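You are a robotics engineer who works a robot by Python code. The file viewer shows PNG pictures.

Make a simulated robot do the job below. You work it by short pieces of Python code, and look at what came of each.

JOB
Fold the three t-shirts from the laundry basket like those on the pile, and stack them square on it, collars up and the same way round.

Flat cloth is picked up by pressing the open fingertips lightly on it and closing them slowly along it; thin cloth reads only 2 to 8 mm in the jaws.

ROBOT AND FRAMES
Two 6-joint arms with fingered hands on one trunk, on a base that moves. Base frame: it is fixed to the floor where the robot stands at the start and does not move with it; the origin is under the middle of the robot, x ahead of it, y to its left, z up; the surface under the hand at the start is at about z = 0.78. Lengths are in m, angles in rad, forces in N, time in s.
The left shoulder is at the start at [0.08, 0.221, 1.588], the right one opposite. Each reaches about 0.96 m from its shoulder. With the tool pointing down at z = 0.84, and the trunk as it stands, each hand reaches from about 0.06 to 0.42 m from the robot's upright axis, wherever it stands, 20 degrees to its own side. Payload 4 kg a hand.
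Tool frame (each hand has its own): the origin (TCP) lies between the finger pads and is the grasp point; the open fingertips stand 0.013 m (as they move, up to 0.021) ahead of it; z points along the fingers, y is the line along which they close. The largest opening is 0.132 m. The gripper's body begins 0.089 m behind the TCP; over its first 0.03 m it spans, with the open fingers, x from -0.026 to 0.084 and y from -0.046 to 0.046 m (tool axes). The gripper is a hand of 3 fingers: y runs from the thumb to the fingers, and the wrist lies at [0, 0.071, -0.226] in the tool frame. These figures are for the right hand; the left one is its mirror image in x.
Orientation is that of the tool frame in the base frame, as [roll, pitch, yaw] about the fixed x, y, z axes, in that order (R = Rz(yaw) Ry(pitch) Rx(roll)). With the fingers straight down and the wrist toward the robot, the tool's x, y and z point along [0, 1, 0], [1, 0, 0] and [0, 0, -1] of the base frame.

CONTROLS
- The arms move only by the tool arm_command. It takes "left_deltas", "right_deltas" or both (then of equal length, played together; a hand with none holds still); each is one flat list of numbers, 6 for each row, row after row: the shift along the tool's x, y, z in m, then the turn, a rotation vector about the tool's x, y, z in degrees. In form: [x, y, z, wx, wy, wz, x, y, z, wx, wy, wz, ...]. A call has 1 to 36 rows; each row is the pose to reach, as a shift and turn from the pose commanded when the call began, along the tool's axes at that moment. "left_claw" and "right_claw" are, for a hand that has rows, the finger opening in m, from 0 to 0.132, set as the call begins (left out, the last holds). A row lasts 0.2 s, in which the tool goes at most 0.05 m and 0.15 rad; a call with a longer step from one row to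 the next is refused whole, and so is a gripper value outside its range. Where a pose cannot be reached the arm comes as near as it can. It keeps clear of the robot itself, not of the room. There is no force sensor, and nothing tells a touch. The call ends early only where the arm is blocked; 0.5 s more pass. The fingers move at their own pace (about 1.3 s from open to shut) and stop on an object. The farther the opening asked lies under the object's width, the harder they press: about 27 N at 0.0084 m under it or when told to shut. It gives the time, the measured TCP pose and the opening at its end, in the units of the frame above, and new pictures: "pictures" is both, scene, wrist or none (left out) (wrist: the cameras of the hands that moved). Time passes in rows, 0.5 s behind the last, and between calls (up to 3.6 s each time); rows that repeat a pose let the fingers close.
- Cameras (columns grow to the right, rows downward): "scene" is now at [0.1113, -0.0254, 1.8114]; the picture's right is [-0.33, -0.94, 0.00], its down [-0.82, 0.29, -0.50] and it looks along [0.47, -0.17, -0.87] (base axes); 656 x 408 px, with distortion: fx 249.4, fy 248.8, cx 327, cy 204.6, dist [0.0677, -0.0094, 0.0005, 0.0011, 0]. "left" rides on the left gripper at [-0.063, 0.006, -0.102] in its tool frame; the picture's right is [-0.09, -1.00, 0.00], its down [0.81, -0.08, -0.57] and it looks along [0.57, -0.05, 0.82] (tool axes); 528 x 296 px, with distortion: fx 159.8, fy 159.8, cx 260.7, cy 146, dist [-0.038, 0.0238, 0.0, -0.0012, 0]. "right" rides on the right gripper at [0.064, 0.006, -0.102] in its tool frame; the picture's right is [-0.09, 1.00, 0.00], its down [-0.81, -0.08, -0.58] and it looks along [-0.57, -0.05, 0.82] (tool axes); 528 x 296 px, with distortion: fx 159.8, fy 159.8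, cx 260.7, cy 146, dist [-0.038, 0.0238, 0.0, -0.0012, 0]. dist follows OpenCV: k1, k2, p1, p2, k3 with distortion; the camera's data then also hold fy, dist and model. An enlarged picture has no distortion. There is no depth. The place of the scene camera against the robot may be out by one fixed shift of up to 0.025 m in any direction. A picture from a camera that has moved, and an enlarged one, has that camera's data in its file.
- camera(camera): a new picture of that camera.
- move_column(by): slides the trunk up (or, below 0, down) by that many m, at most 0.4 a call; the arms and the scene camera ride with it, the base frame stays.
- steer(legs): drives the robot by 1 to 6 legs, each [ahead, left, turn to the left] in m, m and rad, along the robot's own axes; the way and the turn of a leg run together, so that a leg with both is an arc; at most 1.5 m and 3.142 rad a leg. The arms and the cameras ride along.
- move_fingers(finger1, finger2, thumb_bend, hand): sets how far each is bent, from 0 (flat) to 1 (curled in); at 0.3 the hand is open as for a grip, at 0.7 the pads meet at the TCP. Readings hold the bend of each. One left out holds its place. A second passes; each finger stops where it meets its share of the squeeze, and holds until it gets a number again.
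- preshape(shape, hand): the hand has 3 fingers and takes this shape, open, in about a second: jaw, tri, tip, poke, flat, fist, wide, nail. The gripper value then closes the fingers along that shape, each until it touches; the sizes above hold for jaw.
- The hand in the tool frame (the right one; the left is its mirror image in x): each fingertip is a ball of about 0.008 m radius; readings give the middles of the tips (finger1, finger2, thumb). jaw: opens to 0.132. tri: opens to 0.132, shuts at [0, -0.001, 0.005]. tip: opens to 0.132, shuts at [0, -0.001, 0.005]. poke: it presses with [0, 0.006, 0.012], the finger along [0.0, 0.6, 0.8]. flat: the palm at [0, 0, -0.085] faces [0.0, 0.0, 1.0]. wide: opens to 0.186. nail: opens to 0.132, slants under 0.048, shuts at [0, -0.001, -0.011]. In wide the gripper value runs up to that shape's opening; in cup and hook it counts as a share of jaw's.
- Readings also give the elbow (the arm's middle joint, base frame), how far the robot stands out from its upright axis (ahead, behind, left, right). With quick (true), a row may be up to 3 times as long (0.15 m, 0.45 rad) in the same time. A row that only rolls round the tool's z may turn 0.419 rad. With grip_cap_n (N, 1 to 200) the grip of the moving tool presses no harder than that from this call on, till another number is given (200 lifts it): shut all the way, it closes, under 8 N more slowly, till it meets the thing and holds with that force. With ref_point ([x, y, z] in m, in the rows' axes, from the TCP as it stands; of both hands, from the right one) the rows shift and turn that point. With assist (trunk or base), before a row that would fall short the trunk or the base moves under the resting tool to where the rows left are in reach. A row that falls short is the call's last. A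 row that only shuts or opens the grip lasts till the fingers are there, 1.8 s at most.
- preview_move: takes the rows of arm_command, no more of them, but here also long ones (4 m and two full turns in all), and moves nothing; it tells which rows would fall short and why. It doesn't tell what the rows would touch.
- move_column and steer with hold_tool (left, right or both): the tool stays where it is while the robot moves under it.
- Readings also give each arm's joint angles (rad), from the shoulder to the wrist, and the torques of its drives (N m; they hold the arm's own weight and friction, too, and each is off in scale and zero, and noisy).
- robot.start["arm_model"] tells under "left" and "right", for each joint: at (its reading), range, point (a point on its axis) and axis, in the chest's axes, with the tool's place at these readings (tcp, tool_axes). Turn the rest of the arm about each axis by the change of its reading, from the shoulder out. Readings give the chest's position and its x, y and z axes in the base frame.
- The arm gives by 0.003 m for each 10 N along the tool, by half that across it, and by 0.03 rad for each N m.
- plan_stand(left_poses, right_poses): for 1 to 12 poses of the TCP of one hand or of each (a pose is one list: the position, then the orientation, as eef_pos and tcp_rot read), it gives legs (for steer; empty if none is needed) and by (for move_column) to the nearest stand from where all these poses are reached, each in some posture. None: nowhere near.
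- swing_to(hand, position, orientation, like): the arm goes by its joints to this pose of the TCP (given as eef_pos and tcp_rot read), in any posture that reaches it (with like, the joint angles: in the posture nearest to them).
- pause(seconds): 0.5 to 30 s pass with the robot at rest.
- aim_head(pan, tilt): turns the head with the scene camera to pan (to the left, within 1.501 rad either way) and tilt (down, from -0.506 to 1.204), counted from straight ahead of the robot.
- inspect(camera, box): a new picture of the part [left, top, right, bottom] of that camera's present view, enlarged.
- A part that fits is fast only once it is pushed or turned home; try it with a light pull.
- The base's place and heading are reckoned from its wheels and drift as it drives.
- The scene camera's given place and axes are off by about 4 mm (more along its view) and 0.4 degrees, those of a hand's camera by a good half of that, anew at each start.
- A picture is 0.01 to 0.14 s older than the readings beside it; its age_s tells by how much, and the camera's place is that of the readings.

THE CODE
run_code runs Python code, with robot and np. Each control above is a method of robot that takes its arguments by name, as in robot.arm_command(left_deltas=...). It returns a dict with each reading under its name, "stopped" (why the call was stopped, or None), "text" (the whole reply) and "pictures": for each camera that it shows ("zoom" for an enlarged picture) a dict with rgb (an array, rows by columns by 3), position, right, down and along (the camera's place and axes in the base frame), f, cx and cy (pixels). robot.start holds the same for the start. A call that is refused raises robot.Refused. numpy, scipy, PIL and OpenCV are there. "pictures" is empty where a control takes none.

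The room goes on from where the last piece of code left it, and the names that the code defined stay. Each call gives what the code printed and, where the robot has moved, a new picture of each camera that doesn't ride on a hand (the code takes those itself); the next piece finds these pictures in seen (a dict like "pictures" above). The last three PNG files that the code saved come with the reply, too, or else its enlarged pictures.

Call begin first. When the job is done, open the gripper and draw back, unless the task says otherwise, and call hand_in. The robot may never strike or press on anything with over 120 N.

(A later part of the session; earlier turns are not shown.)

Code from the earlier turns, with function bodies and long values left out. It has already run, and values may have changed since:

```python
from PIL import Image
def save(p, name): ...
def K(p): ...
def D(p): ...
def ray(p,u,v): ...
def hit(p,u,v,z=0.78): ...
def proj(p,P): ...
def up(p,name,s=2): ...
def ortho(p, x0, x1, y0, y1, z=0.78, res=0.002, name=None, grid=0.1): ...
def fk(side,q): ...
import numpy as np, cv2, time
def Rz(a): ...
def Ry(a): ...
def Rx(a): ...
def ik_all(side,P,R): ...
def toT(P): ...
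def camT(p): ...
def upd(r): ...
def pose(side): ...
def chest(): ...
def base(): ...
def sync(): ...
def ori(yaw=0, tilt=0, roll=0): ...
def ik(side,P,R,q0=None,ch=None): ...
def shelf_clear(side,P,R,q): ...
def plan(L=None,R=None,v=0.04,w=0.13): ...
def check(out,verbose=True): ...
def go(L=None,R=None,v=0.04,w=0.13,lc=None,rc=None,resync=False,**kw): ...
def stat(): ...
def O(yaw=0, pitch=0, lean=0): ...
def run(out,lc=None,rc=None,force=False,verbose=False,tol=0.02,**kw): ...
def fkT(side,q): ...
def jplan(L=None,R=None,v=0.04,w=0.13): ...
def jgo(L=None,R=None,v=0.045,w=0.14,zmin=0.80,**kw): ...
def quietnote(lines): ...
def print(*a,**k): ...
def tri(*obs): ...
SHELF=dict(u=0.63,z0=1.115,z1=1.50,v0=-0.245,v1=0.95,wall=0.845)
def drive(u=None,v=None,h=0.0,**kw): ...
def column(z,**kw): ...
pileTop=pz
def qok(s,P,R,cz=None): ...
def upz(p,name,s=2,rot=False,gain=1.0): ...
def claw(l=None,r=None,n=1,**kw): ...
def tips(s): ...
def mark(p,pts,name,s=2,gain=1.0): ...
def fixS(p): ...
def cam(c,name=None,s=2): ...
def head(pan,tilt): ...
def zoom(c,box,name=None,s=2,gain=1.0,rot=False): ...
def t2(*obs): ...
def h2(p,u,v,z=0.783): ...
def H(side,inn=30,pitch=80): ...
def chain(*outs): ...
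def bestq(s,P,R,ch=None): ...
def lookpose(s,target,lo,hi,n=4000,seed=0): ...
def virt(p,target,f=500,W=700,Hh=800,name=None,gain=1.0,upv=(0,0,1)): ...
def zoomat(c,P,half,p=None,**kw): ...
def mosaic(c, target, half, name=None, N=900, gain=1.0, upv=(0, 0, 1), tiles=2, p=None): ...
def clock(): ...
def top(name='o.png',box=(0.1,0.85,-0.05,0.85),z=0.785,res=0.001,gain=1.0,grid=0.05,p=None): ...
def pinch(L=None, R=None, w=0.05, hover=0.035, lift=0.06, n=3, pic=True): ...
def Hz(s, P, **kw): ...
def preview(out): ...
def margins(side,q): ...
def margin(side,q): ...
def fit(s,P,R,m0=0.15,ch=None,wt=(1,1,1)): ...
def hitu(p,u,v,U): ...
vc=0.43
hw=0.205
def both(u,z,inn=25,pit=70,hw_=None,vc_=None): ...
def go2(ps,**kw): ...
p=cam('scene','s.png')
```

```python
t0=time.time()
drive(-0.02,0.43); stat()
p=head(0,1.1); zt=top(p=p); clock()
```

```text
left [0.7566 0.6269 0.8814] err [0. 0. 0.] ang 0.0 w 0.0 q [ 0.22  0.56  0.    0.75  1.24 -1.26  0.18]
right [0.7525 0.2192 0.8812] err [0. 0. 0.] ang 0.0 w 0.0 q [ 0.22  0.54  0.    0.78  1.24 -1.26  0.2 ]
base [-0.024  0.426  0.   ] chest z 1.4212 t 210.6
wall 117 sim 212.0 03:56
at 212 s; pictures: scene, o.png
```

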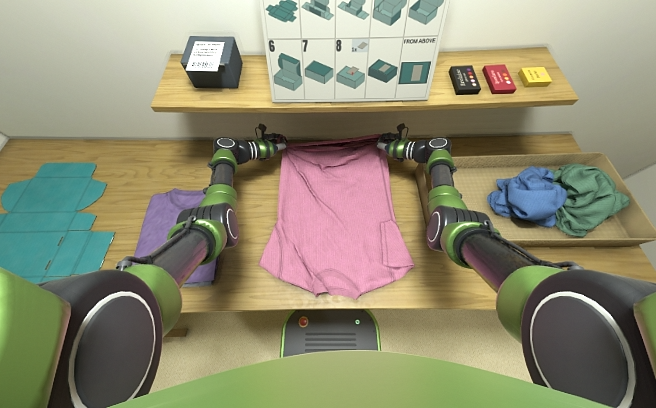

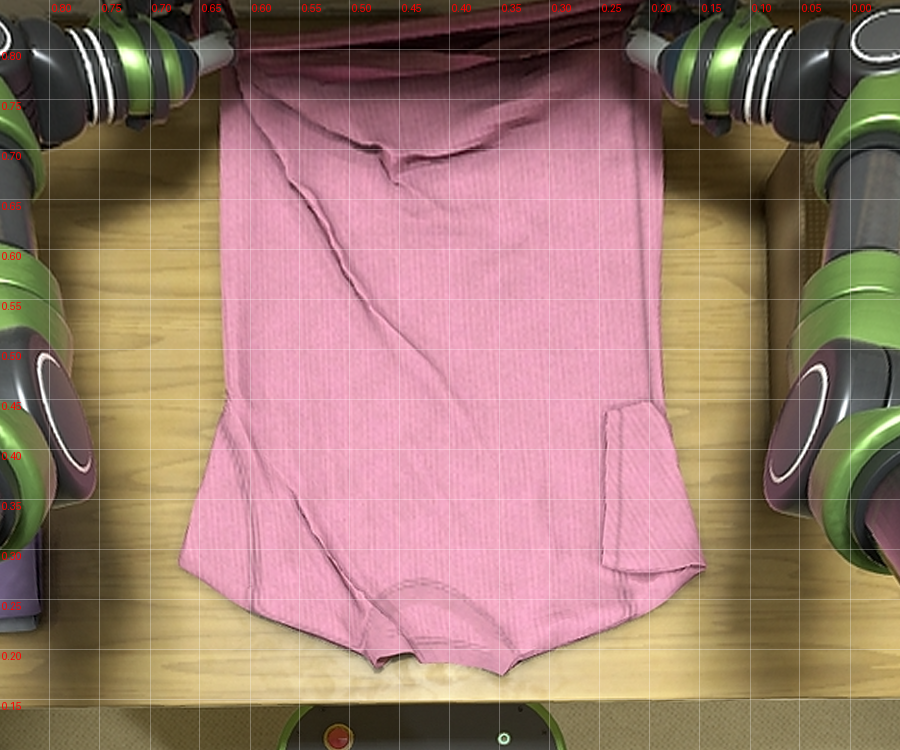

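```python
z1=zoom('scene',[300,255,380,305],'z1.png',gain=0.7)
```

```text
at 212 s; pictures: z1.png
```

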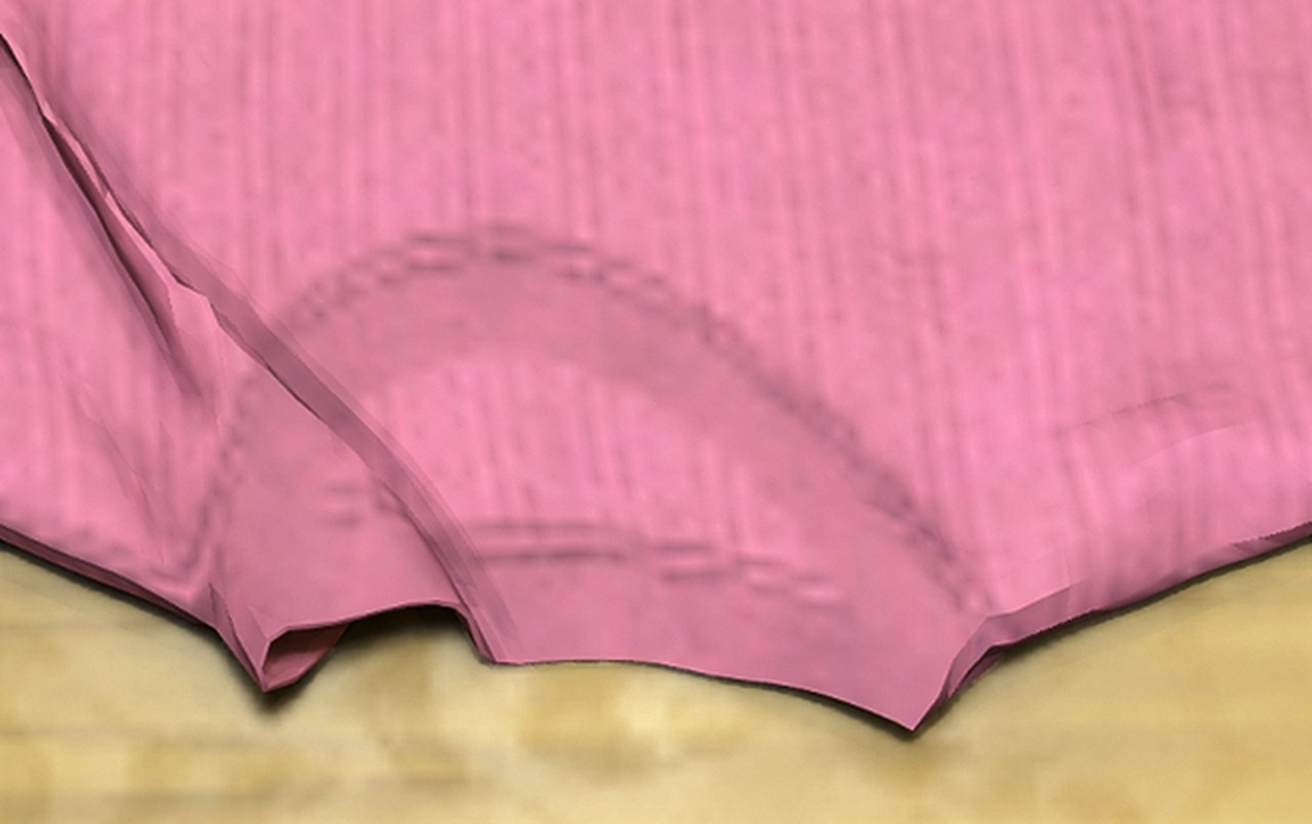

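```python
z1=zoom('scene',[150,180,215,220],'z1.png',gain=0.9)
save(pileTop,'z2.png')
im=Image.fromarray(pileTop['rgb'][35:150,255:440]).resize((1110,690),Image.BICUBIC); im.save('z2.png')
```

```text
at 212 s; pictures: z1.png, z2.png
```

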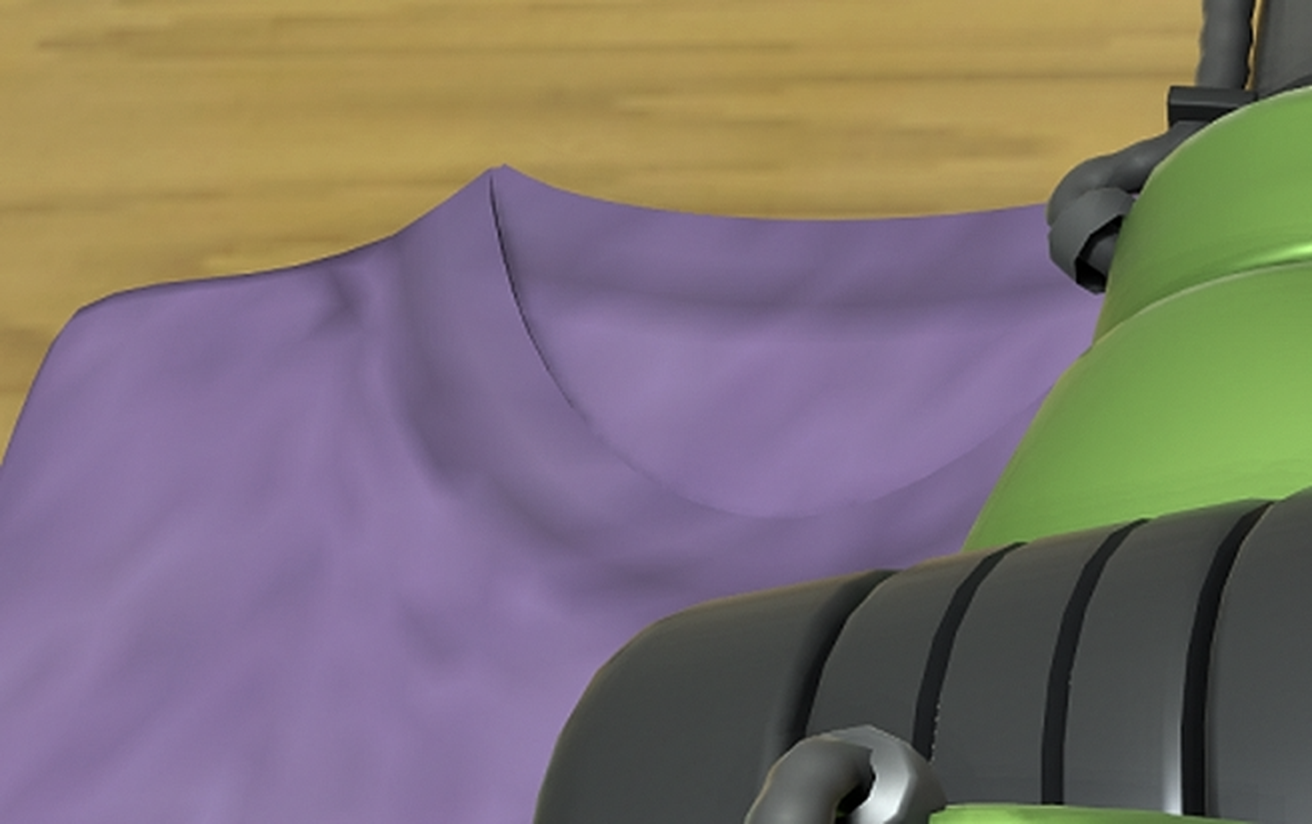

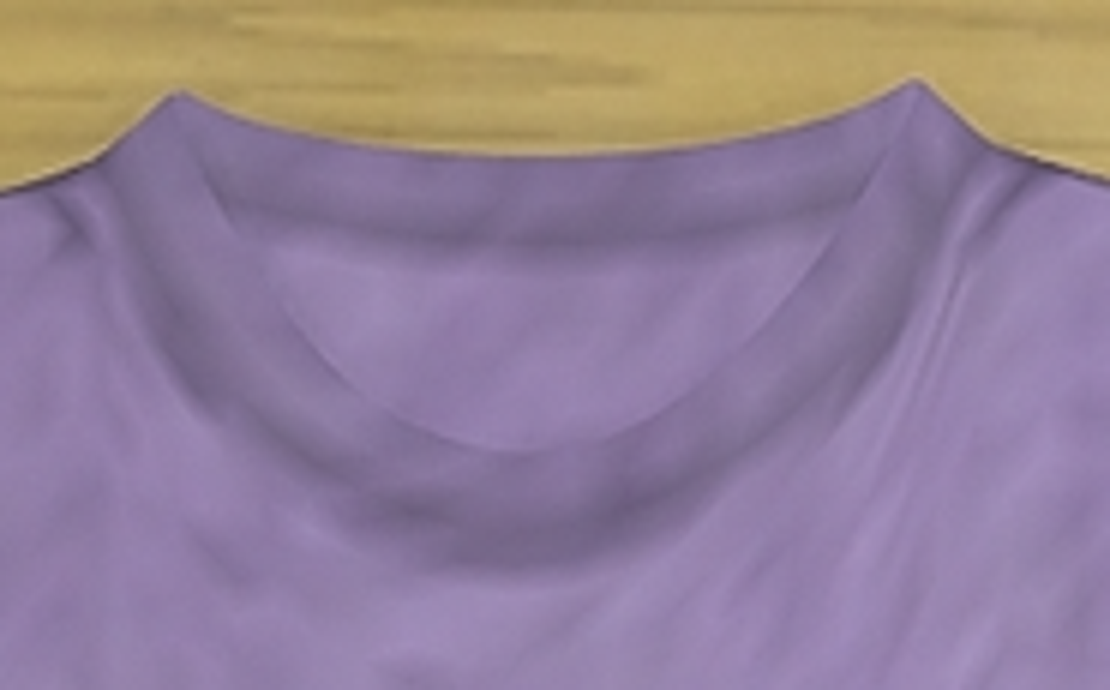

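```python
t0=time.time()
vc=0.423
go2([both(0.780,0.84,20,60),both(0.787,0.808,20,60)],v=0.02)
claw(0.05,0.05,n=3)
go2([both(0.785,0.86,20,60,hw_=0.235),both(0.60,0.95,20,55,hw_=0.36),both(0.46,0.97,20,50,hw_=0.45)],v=[0.02,0.045,0.045])
zt=top(gain=1.2); clock()
```

```text
wall 114 sim 219.6 04:03
at 220 s; pictures: scene, o.png
```

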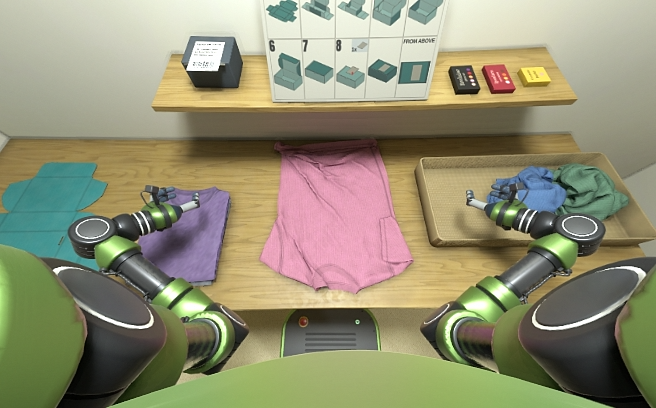

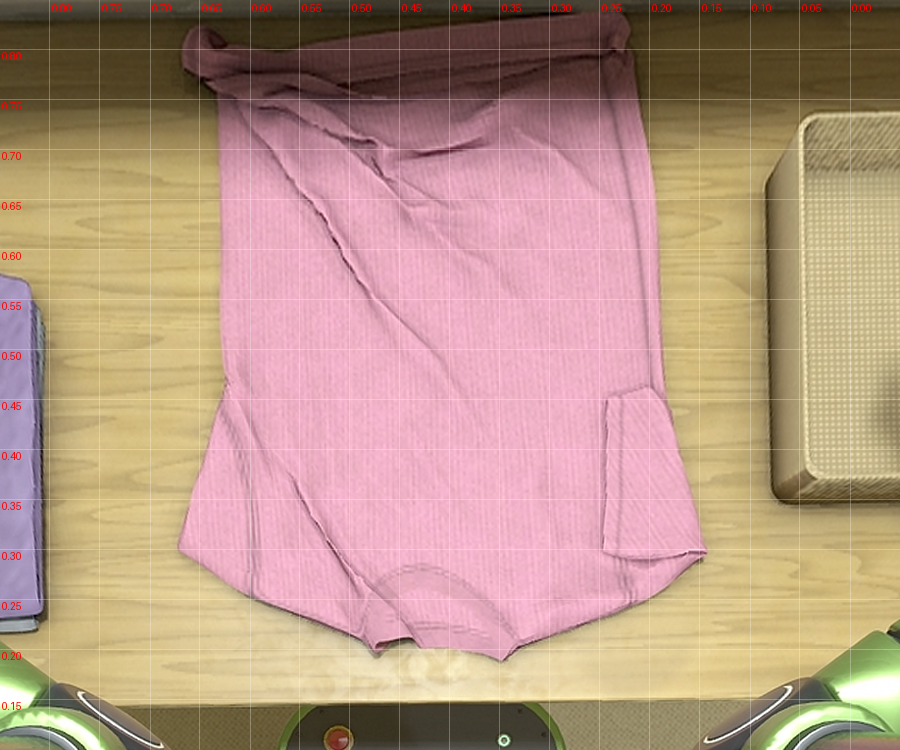

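```python
z1=zoom('scene',[265,128,335,178],'z1.png',gain=1.5)
z2=zoom('scene',[325,128,395,178],'z2.png',gain=1.5)
```

```text
at 220 s; pictures: z1.png, z2.png
```

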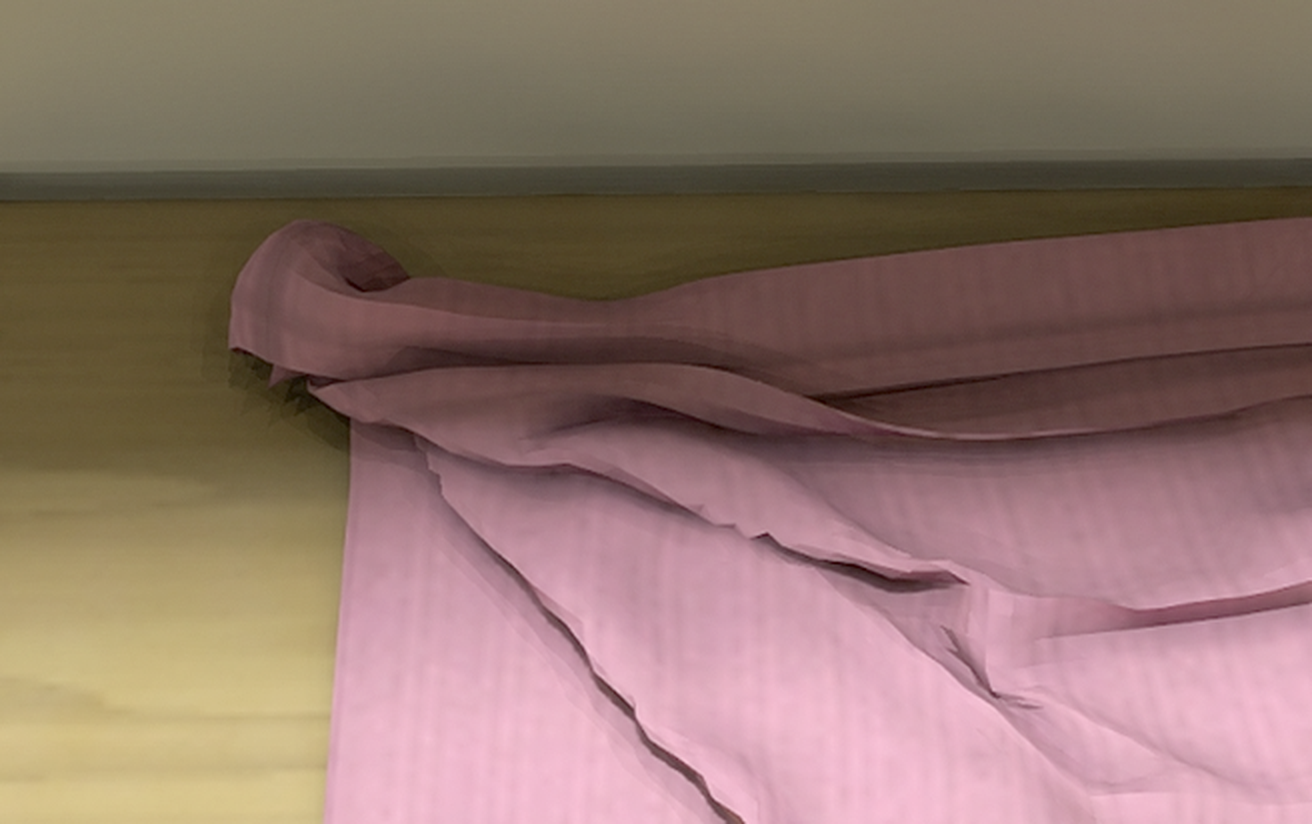

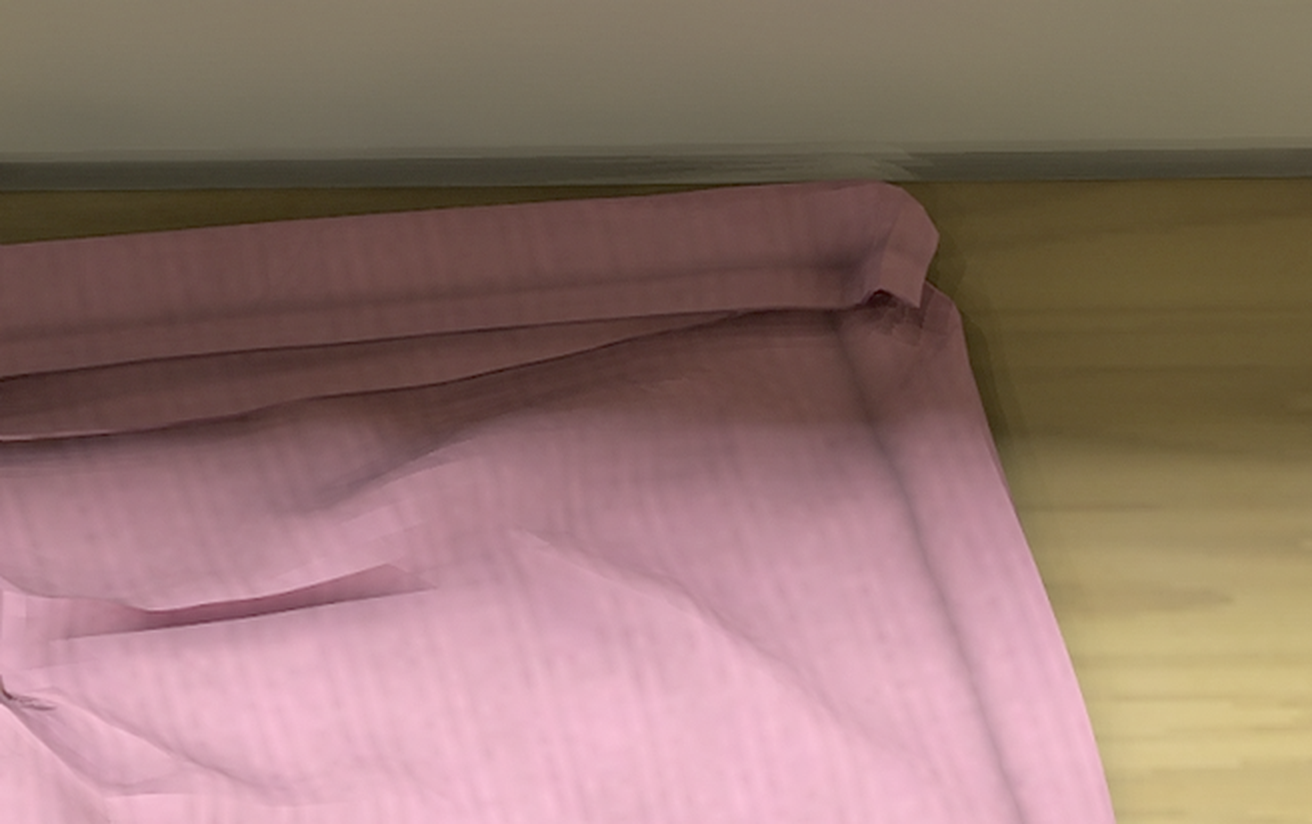

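```python
t0=time.time()
def shelf_clear(side,P,R,q,ch=None):
    c0,C=ch if ch is not None else chest(); _,_,pts=fk(side,q); pts=pts@C.T+c0
    sg=-1 if side=='left' else 1
    sph=[(pts[3],0.08),(pts[4],0.062),(pts[4]*.7+pts[5]*.3,0.05),(pts[4]*.35+pts[5]*.65,0.045),(pts[5],0.06),(pts[6],0.048),(P+R@[sg*0.07,0,-0.11],0.025),(P+R@[0,0,-0.11],0.048),(P+R@[0,0.05,-0.03],0.012),(P+R@[0,-0.05,-0.03],0.012)]
    lo=np.array([SHELF['u'],SHELF['v0'],SHELF['z0']]); hi=np.array([2,SHELF['v1'],SHELF['z1']]); m=9
    for i,(c,r_) in enumerate(sph):
        m=min(m,np.linalg.norm(np.maximum(0,np.maximum(lo-c,c-hi)))-r_, SHELF['wall']-c[0]-r_)
        if i<7 and c[0]>0.15-r_:
            floor=0.865 if (c[1]<0.08+r_ and 0.33-r_<c[0]<0.69+r_) else (PILEZ if (0.79-r_<c[1]<1.08+r_ and c[0]<0.6+r_) else 0.78)
            m=min(m,c[2]-r_-floor)
    return m
PILEZ=0.815
drive(0.03,0.42); column(1.36)
L=fit('left',[0.72,0.66,0.85],O(100,30,-10)); R=fit('right',[0.72,0.20,0.85],O(-100,30,10))
print(qok('left',*L),qok('right',*R))
go(L=[fit('left',[0.58,0.72,0.89],O(100,40,-15)),L],R=[fit('right',[0.58,0.16,0.90],O(-100,40,15)),R],v=0.045,lc=0.1,rc=0.1,verbose=True)
pl=cam('left','l.png'); pr=cam('right','r.png')
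zl=zoomat('left',[0.79,0.63,0.79],0.05,p=pl,name='z1.png',gain=1.3); clock()
```

```text
(np.float64(0.66), 5, np.float64(0.037)) (np.float64(0.7), 5, np.float64(0.037))
  left: n=9 margin 0.19 (j5, row 0) shelf 0.037 (row 8) jump 0.15 
  right: n=9 margin 0.20 (j5, row 0) shelf 0.037 (row 8) jump 0.17 
wall 11 sim 225.3 04:04
at 225 s; pictures: scene, l.png, r.png, z1.png
```

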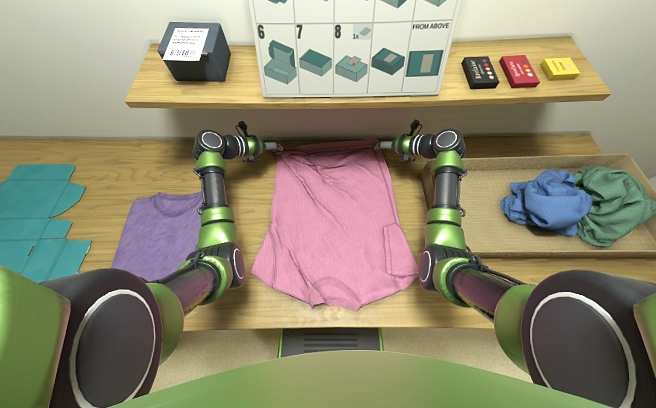

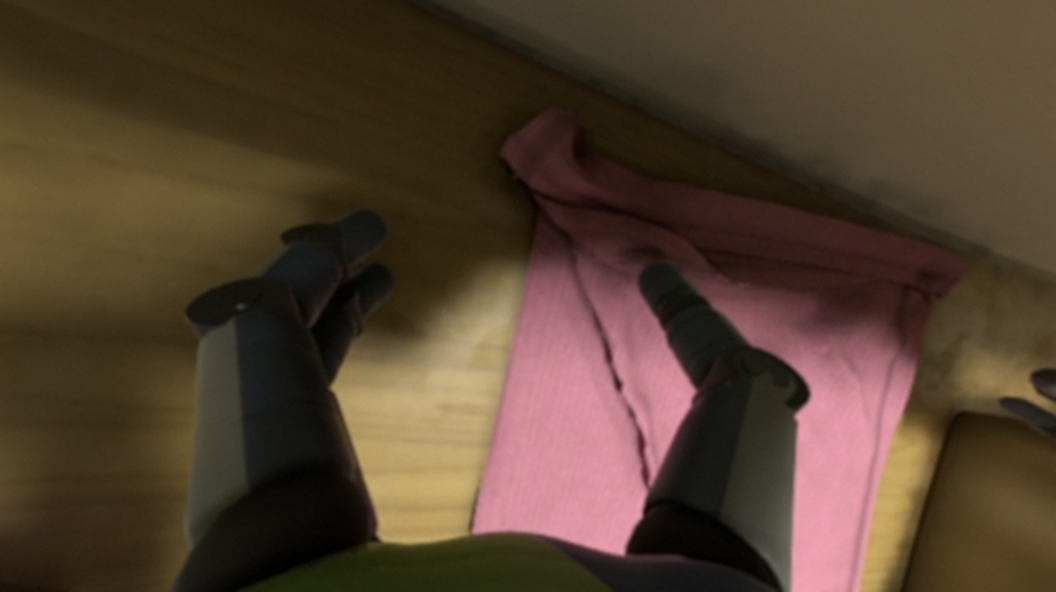

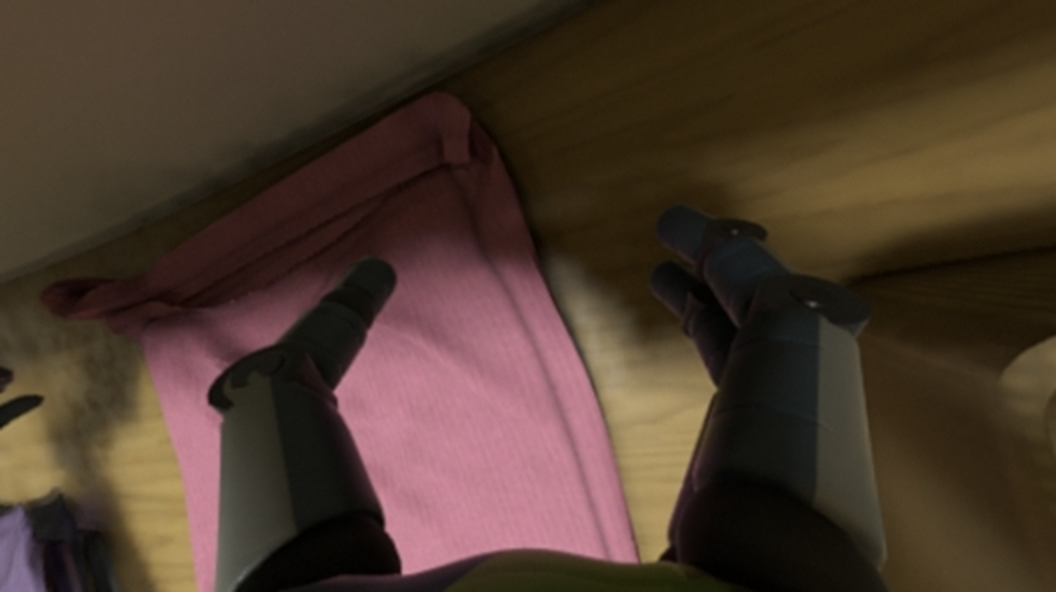

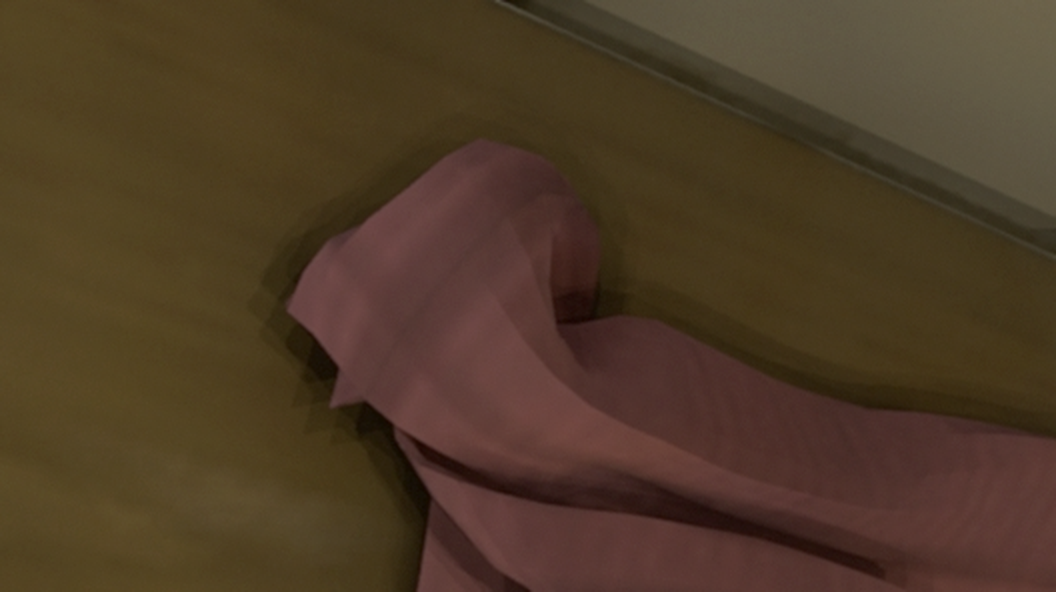

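```python
zr=zoomat('right',[0.79,0.23,0.80],0.04,p=pr,name='z2.png',gain=1.5)
ps=cam('scene')
zs=zoomat('scene',[0.79,0.63,0.80],0.05,p=ps,name='z3.png',gain=1.5)
zs2=zoomat('scene',[0.79,0.23,0.80],0.05,p=ps,name='z4.png',gain=1.5)
```

```text
at 225 s; pictures: z2.png, z3.png, z4.png
```

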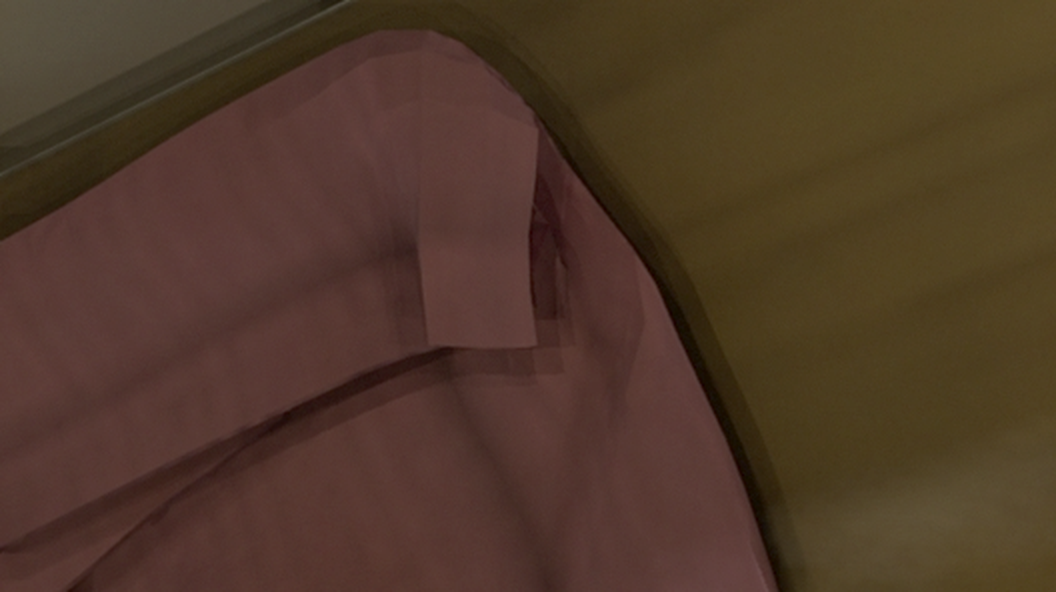

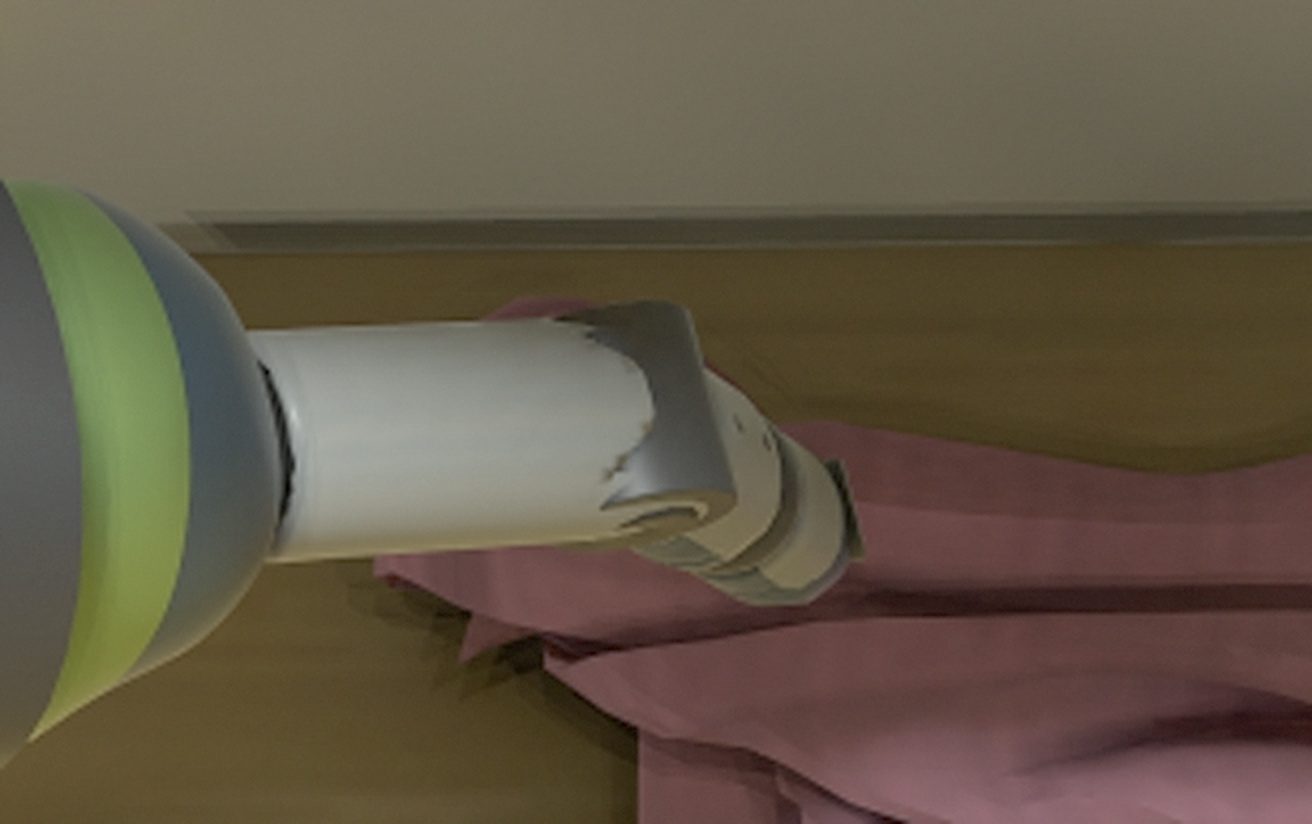

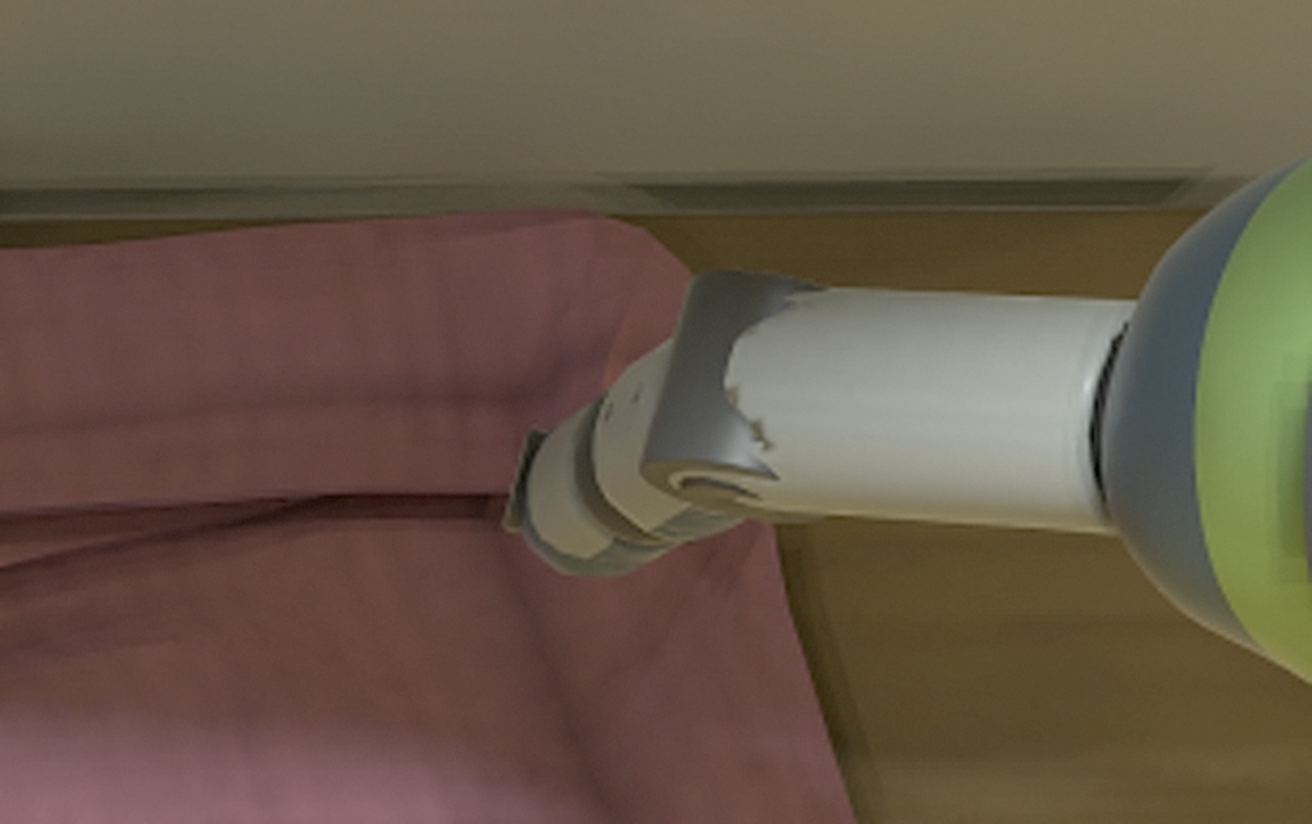

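```python
print(t2((zl,332,406),(zs,461,665)), t2((zl,332,406),(z1,270,387)))
print(t2((zl,288,306),(zs,376,575)), t2((zl,288,306),(z1,230,349)))
print(t2((zl,480,140),(z1,305,220)))
print(t2((zr,535,346),(z2,920,306)), t2((zr,430,345),(z2,875,290)))
print(t2((zr,430,31),(z2,885,183)))
# shelf corner from two scene poses is weak; use hand-cam view of its edge
print(hit(ps,126,103,1.142),hit(ps,609,94,1.142))
```

```text
(array([0.7666, 0.6562, 0.7857]), [0.0004, 0.0004]) (array([0.7672, 0.6555, 0.7855]), [0.0011, 0.0011])
(array([0.7776, 0.6668, 0.7889]), [0.0003, 0.0003]) (array([0.7783, 0.6663, 0.7876]), [0.0007, 0.0007])
(array([0.8049, 0.6468, 0.8041]), [0.0024, 0.0024])
(array([0.7845, 0.2307, 0.7997]), [0.001, 0.001]) (array([0.7874, 0.2428, 0.803 ]), [0.0014, 0.0014])
(array([0.8259, 0.2356, 0.7984]), [0.0002, 0.0002])
[0.62185781 0.90568048 1.142     ] [ 0.64500687 -0.217051    1.142     ]
at 225 s; pictures: none, as the robot has not moved
```

```python
t0=time.time()
L=([0.777,0.657,0.7975],O(90,25)); R=([0.787,0.237,0.804],O(-90,28))
print(qok('left',*L),qok('right',*R))
claw(0.035,0.035,n=1)
pinch(L=L,R=R,w=0.035,hover=0.03,lift=0,n=5)
pl=cam('left','l.png'); pr=cam('right','r.png')
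go(L=([0.765,0.655,0.85],O(90,38)),R=([0.775,0.237,0.85],O(-90,38)),v=0.015)
pl=cam('left'); pr=cam('right'); upz(pl,'l.png',2,False,1.5); upz(pr,'r.png',2,False,1.5); stat(); clock()
```

```text
(np.float64(0.72), 5, np.float64(0.026)) (np.float64(0.81), 5, np.float64(0.023))
left down [0.7779 0.6566 0.7997] 0.0345
right down [0.7851 0.239  0.8052] 0.0348
left shut 0.0 [0.71, 0.7, 0.7]
right shut 0.0 [0.71, 0.73, 0.7]
left [0.766  0.6536 0.85  ] err [ 0.001  -0.0014  0.    ] ang 0.005 w 0.0 q [ 0.16  0.38  0.    1.31  0.83 -1.28  1.08]
right [0.7746 0.2355 0.8502] err [-0.0004 -0.0015  0.0002] ang 0.003 w 0.0 q [ 0.06  0.39  0.    1.3   0.8  -1.2   1.15]
base [0.032 0.417 0.001] chest z 1.3603 t 232.8
wall 79 sim 232.8 04:06
at 233 s; pictures: scene, l.png, r.png
```

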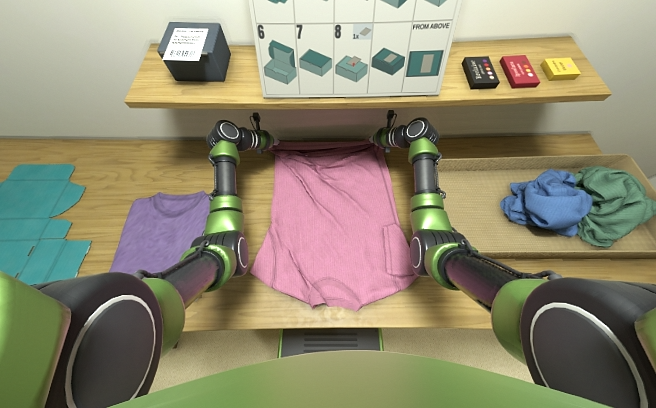

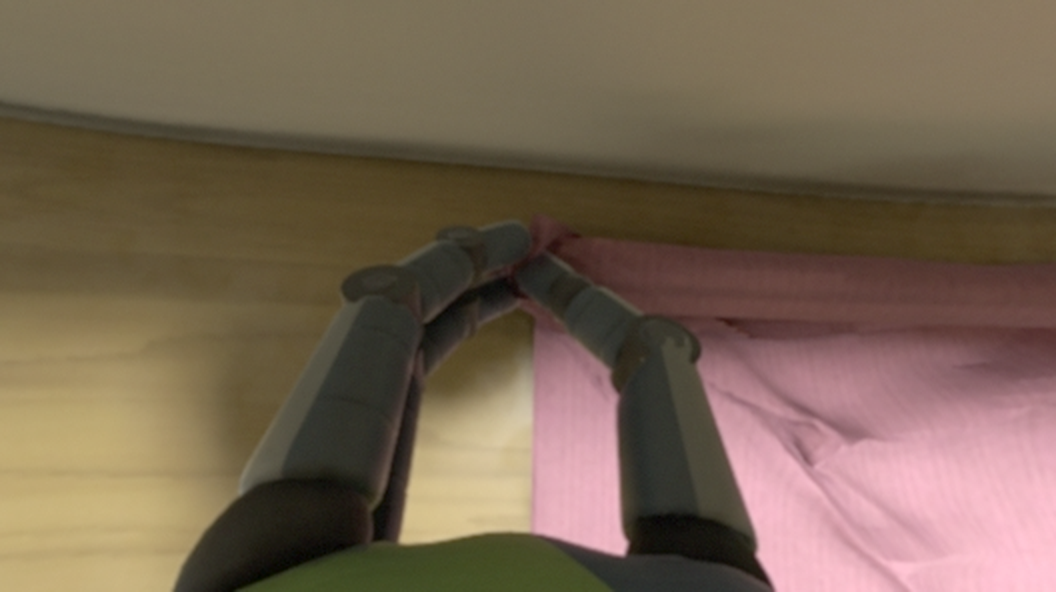

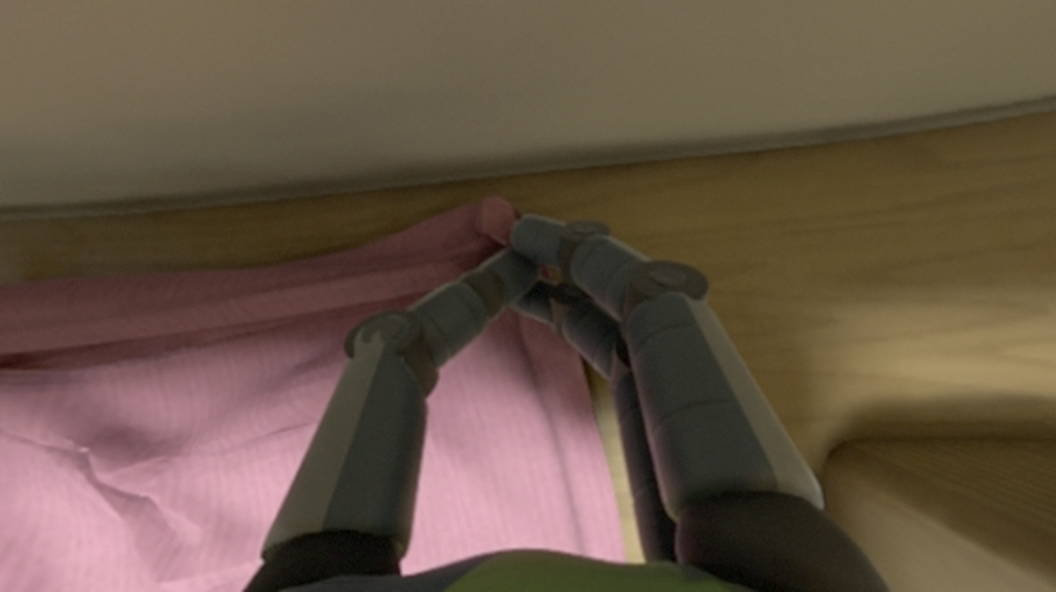

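```python
t0=time.time()
vc=0.44; hw=0.212
go2([both(0.66,0.92,10,50),both(0.55,1.03,20,60),both(0.52,1.25,35,75),both(0.50,1.52,45,80)],v=0.048,verbose=True)
p=head(0,0.85); up(p,'s.png'); clock()
```

```text
left: n=18 margin 0.11 (j5, row 9) shelf 0.028 (row 0) jump 0.17 
  right: n=18 margin 0.13 (j5, row 10) shelf 0.024 (row 0) jump 0.19 
wall 94 sim 239.4 04:08
at 240 s; pictures: scene, s.png
```

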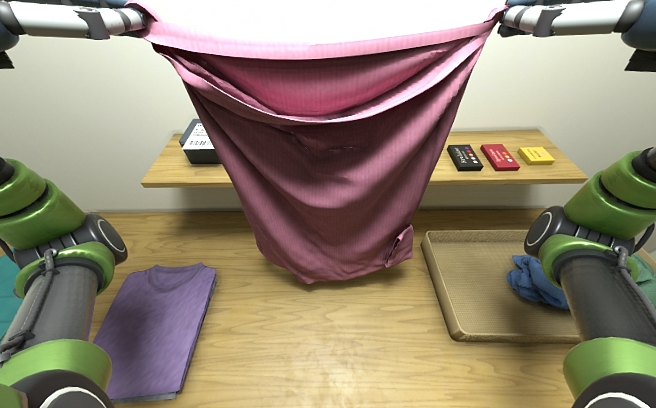

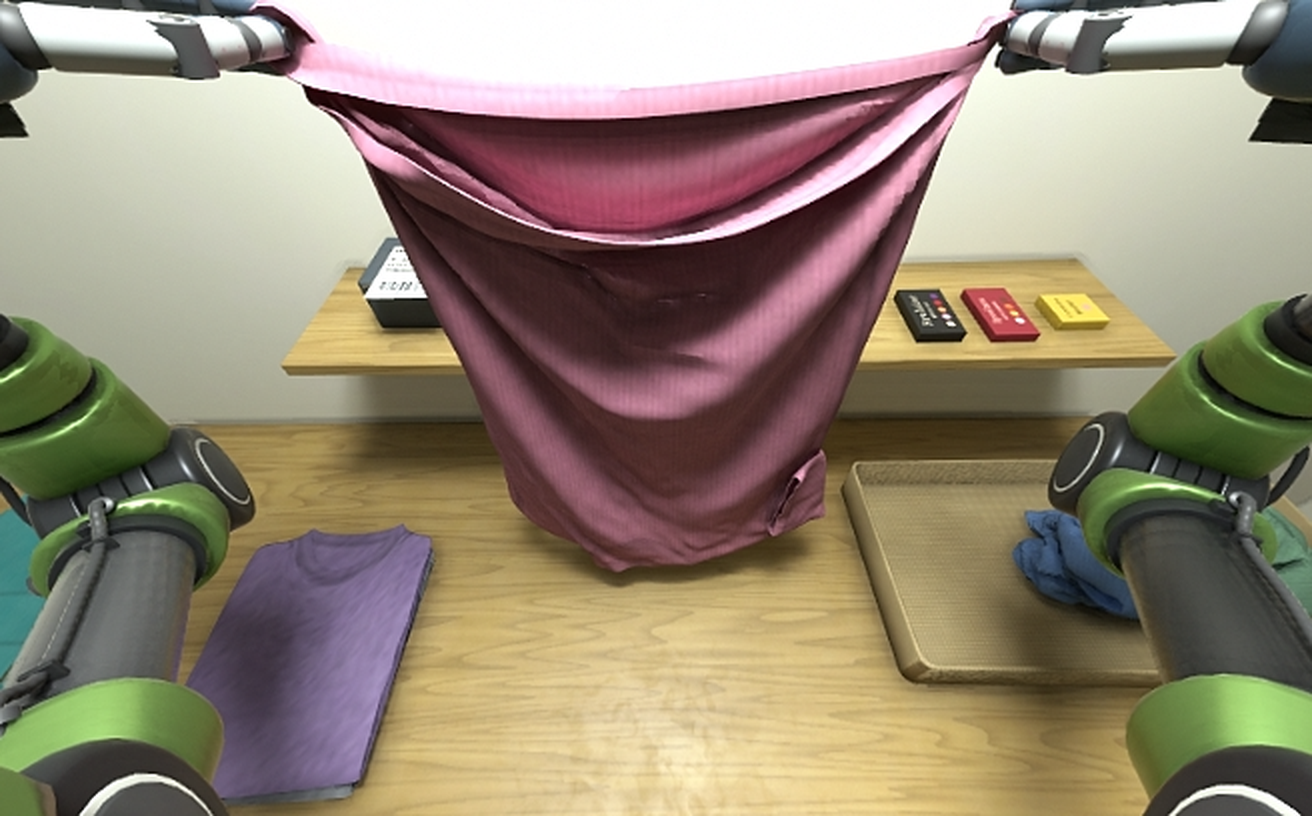

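```python
t0=time.time()
go2([both(0.50,1.50,45,80,hw_=0.225)],v=0.01)
p=head(0,0.5)
zl=zoomat('scene',pose('left')[0]-[0,0.02,0.03],0.06,p=p,name='z1.png')
zr=zoomat('scene',pose('right')[0]-[0,-0.02,0.03],0.06,p=p,name='z2.png'); clock()
```

```text
wall 40 sim 243.7 04:09
at 244 s; pictures: scene, z1.png, z2.png
```

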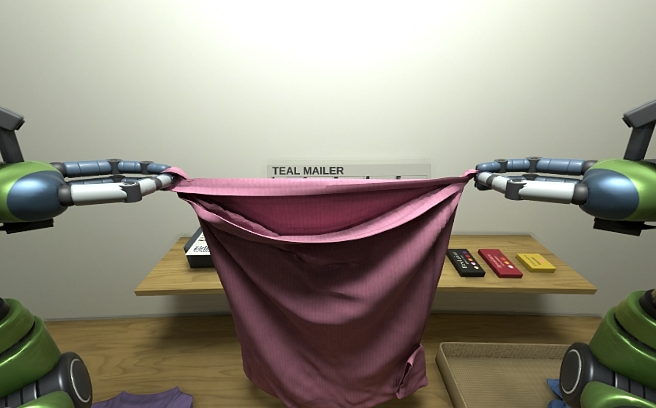

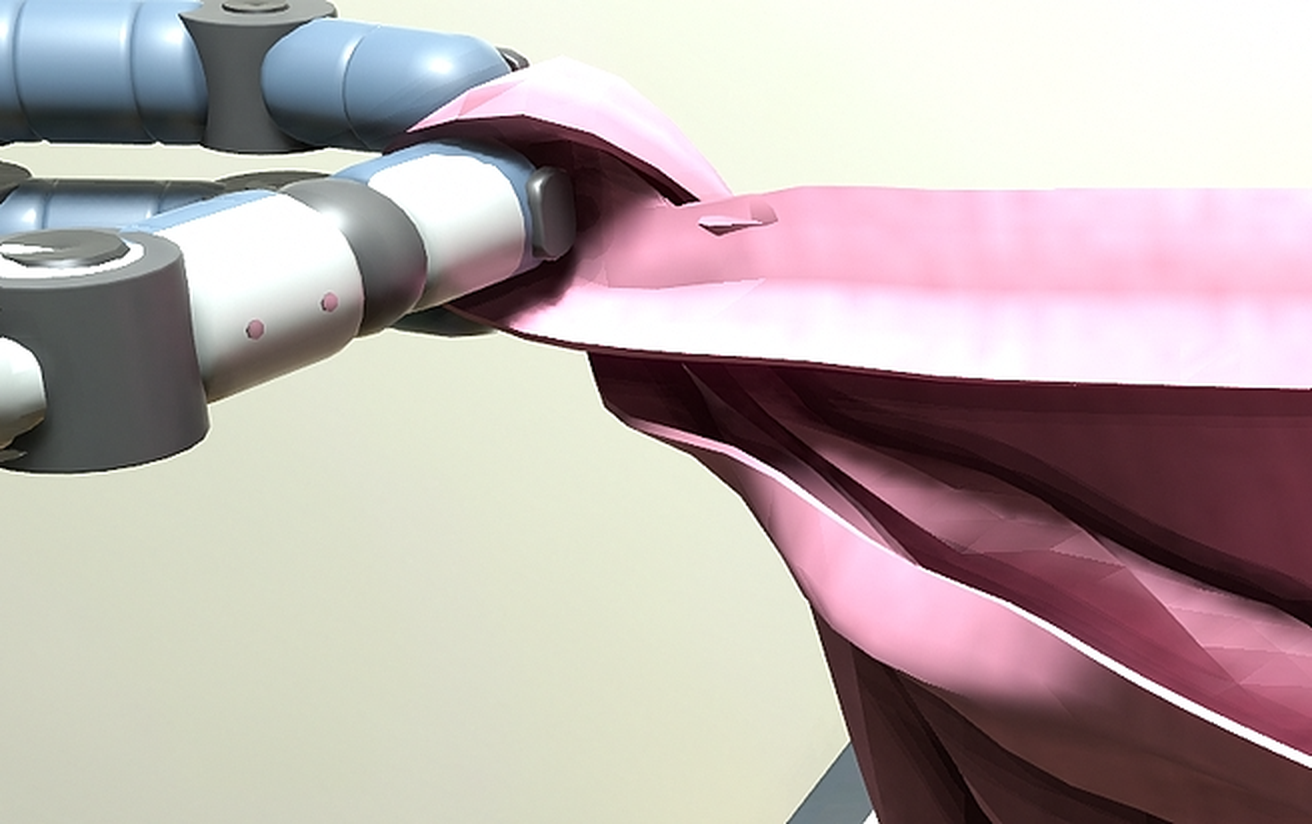

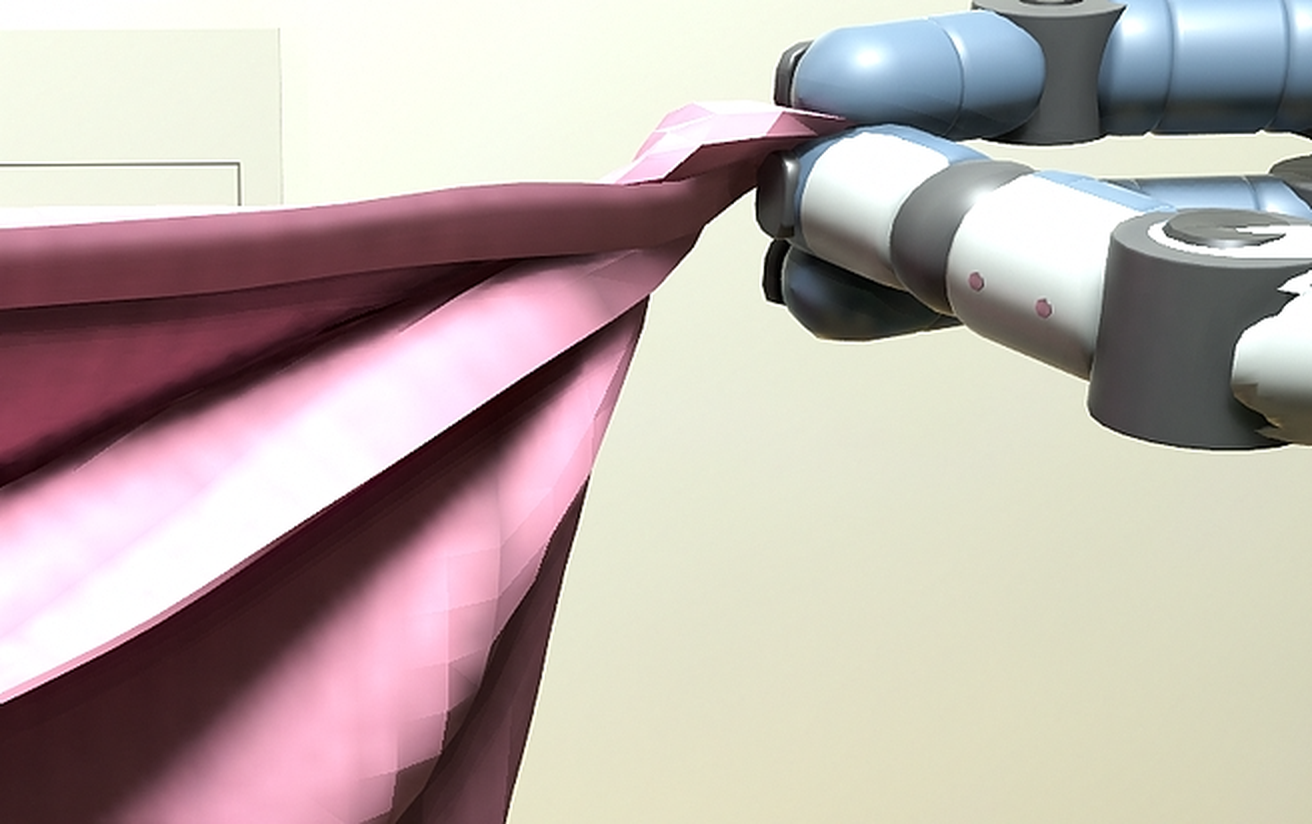

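```python
t0=time.time()
hw=0.222; vc=0.43
drive(-0.42,0.43)
go2([both(0.09,1.45,40,80),both(0.09,1.25,30,75),both(0.10,1.02,20,60),both(0.22,0.91,10,50),both(0.32,0.86,5,45)],v=0.048)
head(0,1.1)
drive(-0.02,0.43); stat()
zt=top(gain=1.2); clock()
```

```text
left [0.7196 0.6508 0.8645] err [0. 0. 0.] ang 0.0 w 0.0 q [ 0.16  0.34  0.    1.35  0.92 -1.26  0.93]
right [0.7189 0.2064 0.8605] err [0. 0. 0.] ang 0.0 w 0.0 q [ 0.18  0.34  0.    1.34  0.92 -1.27  0.91]
base [-0.014  0.432  0.001] chest z 1.3608 t 257.3
wall 268 sim 257.3 04:14
at 258 s; pictures: scene, o.png
```

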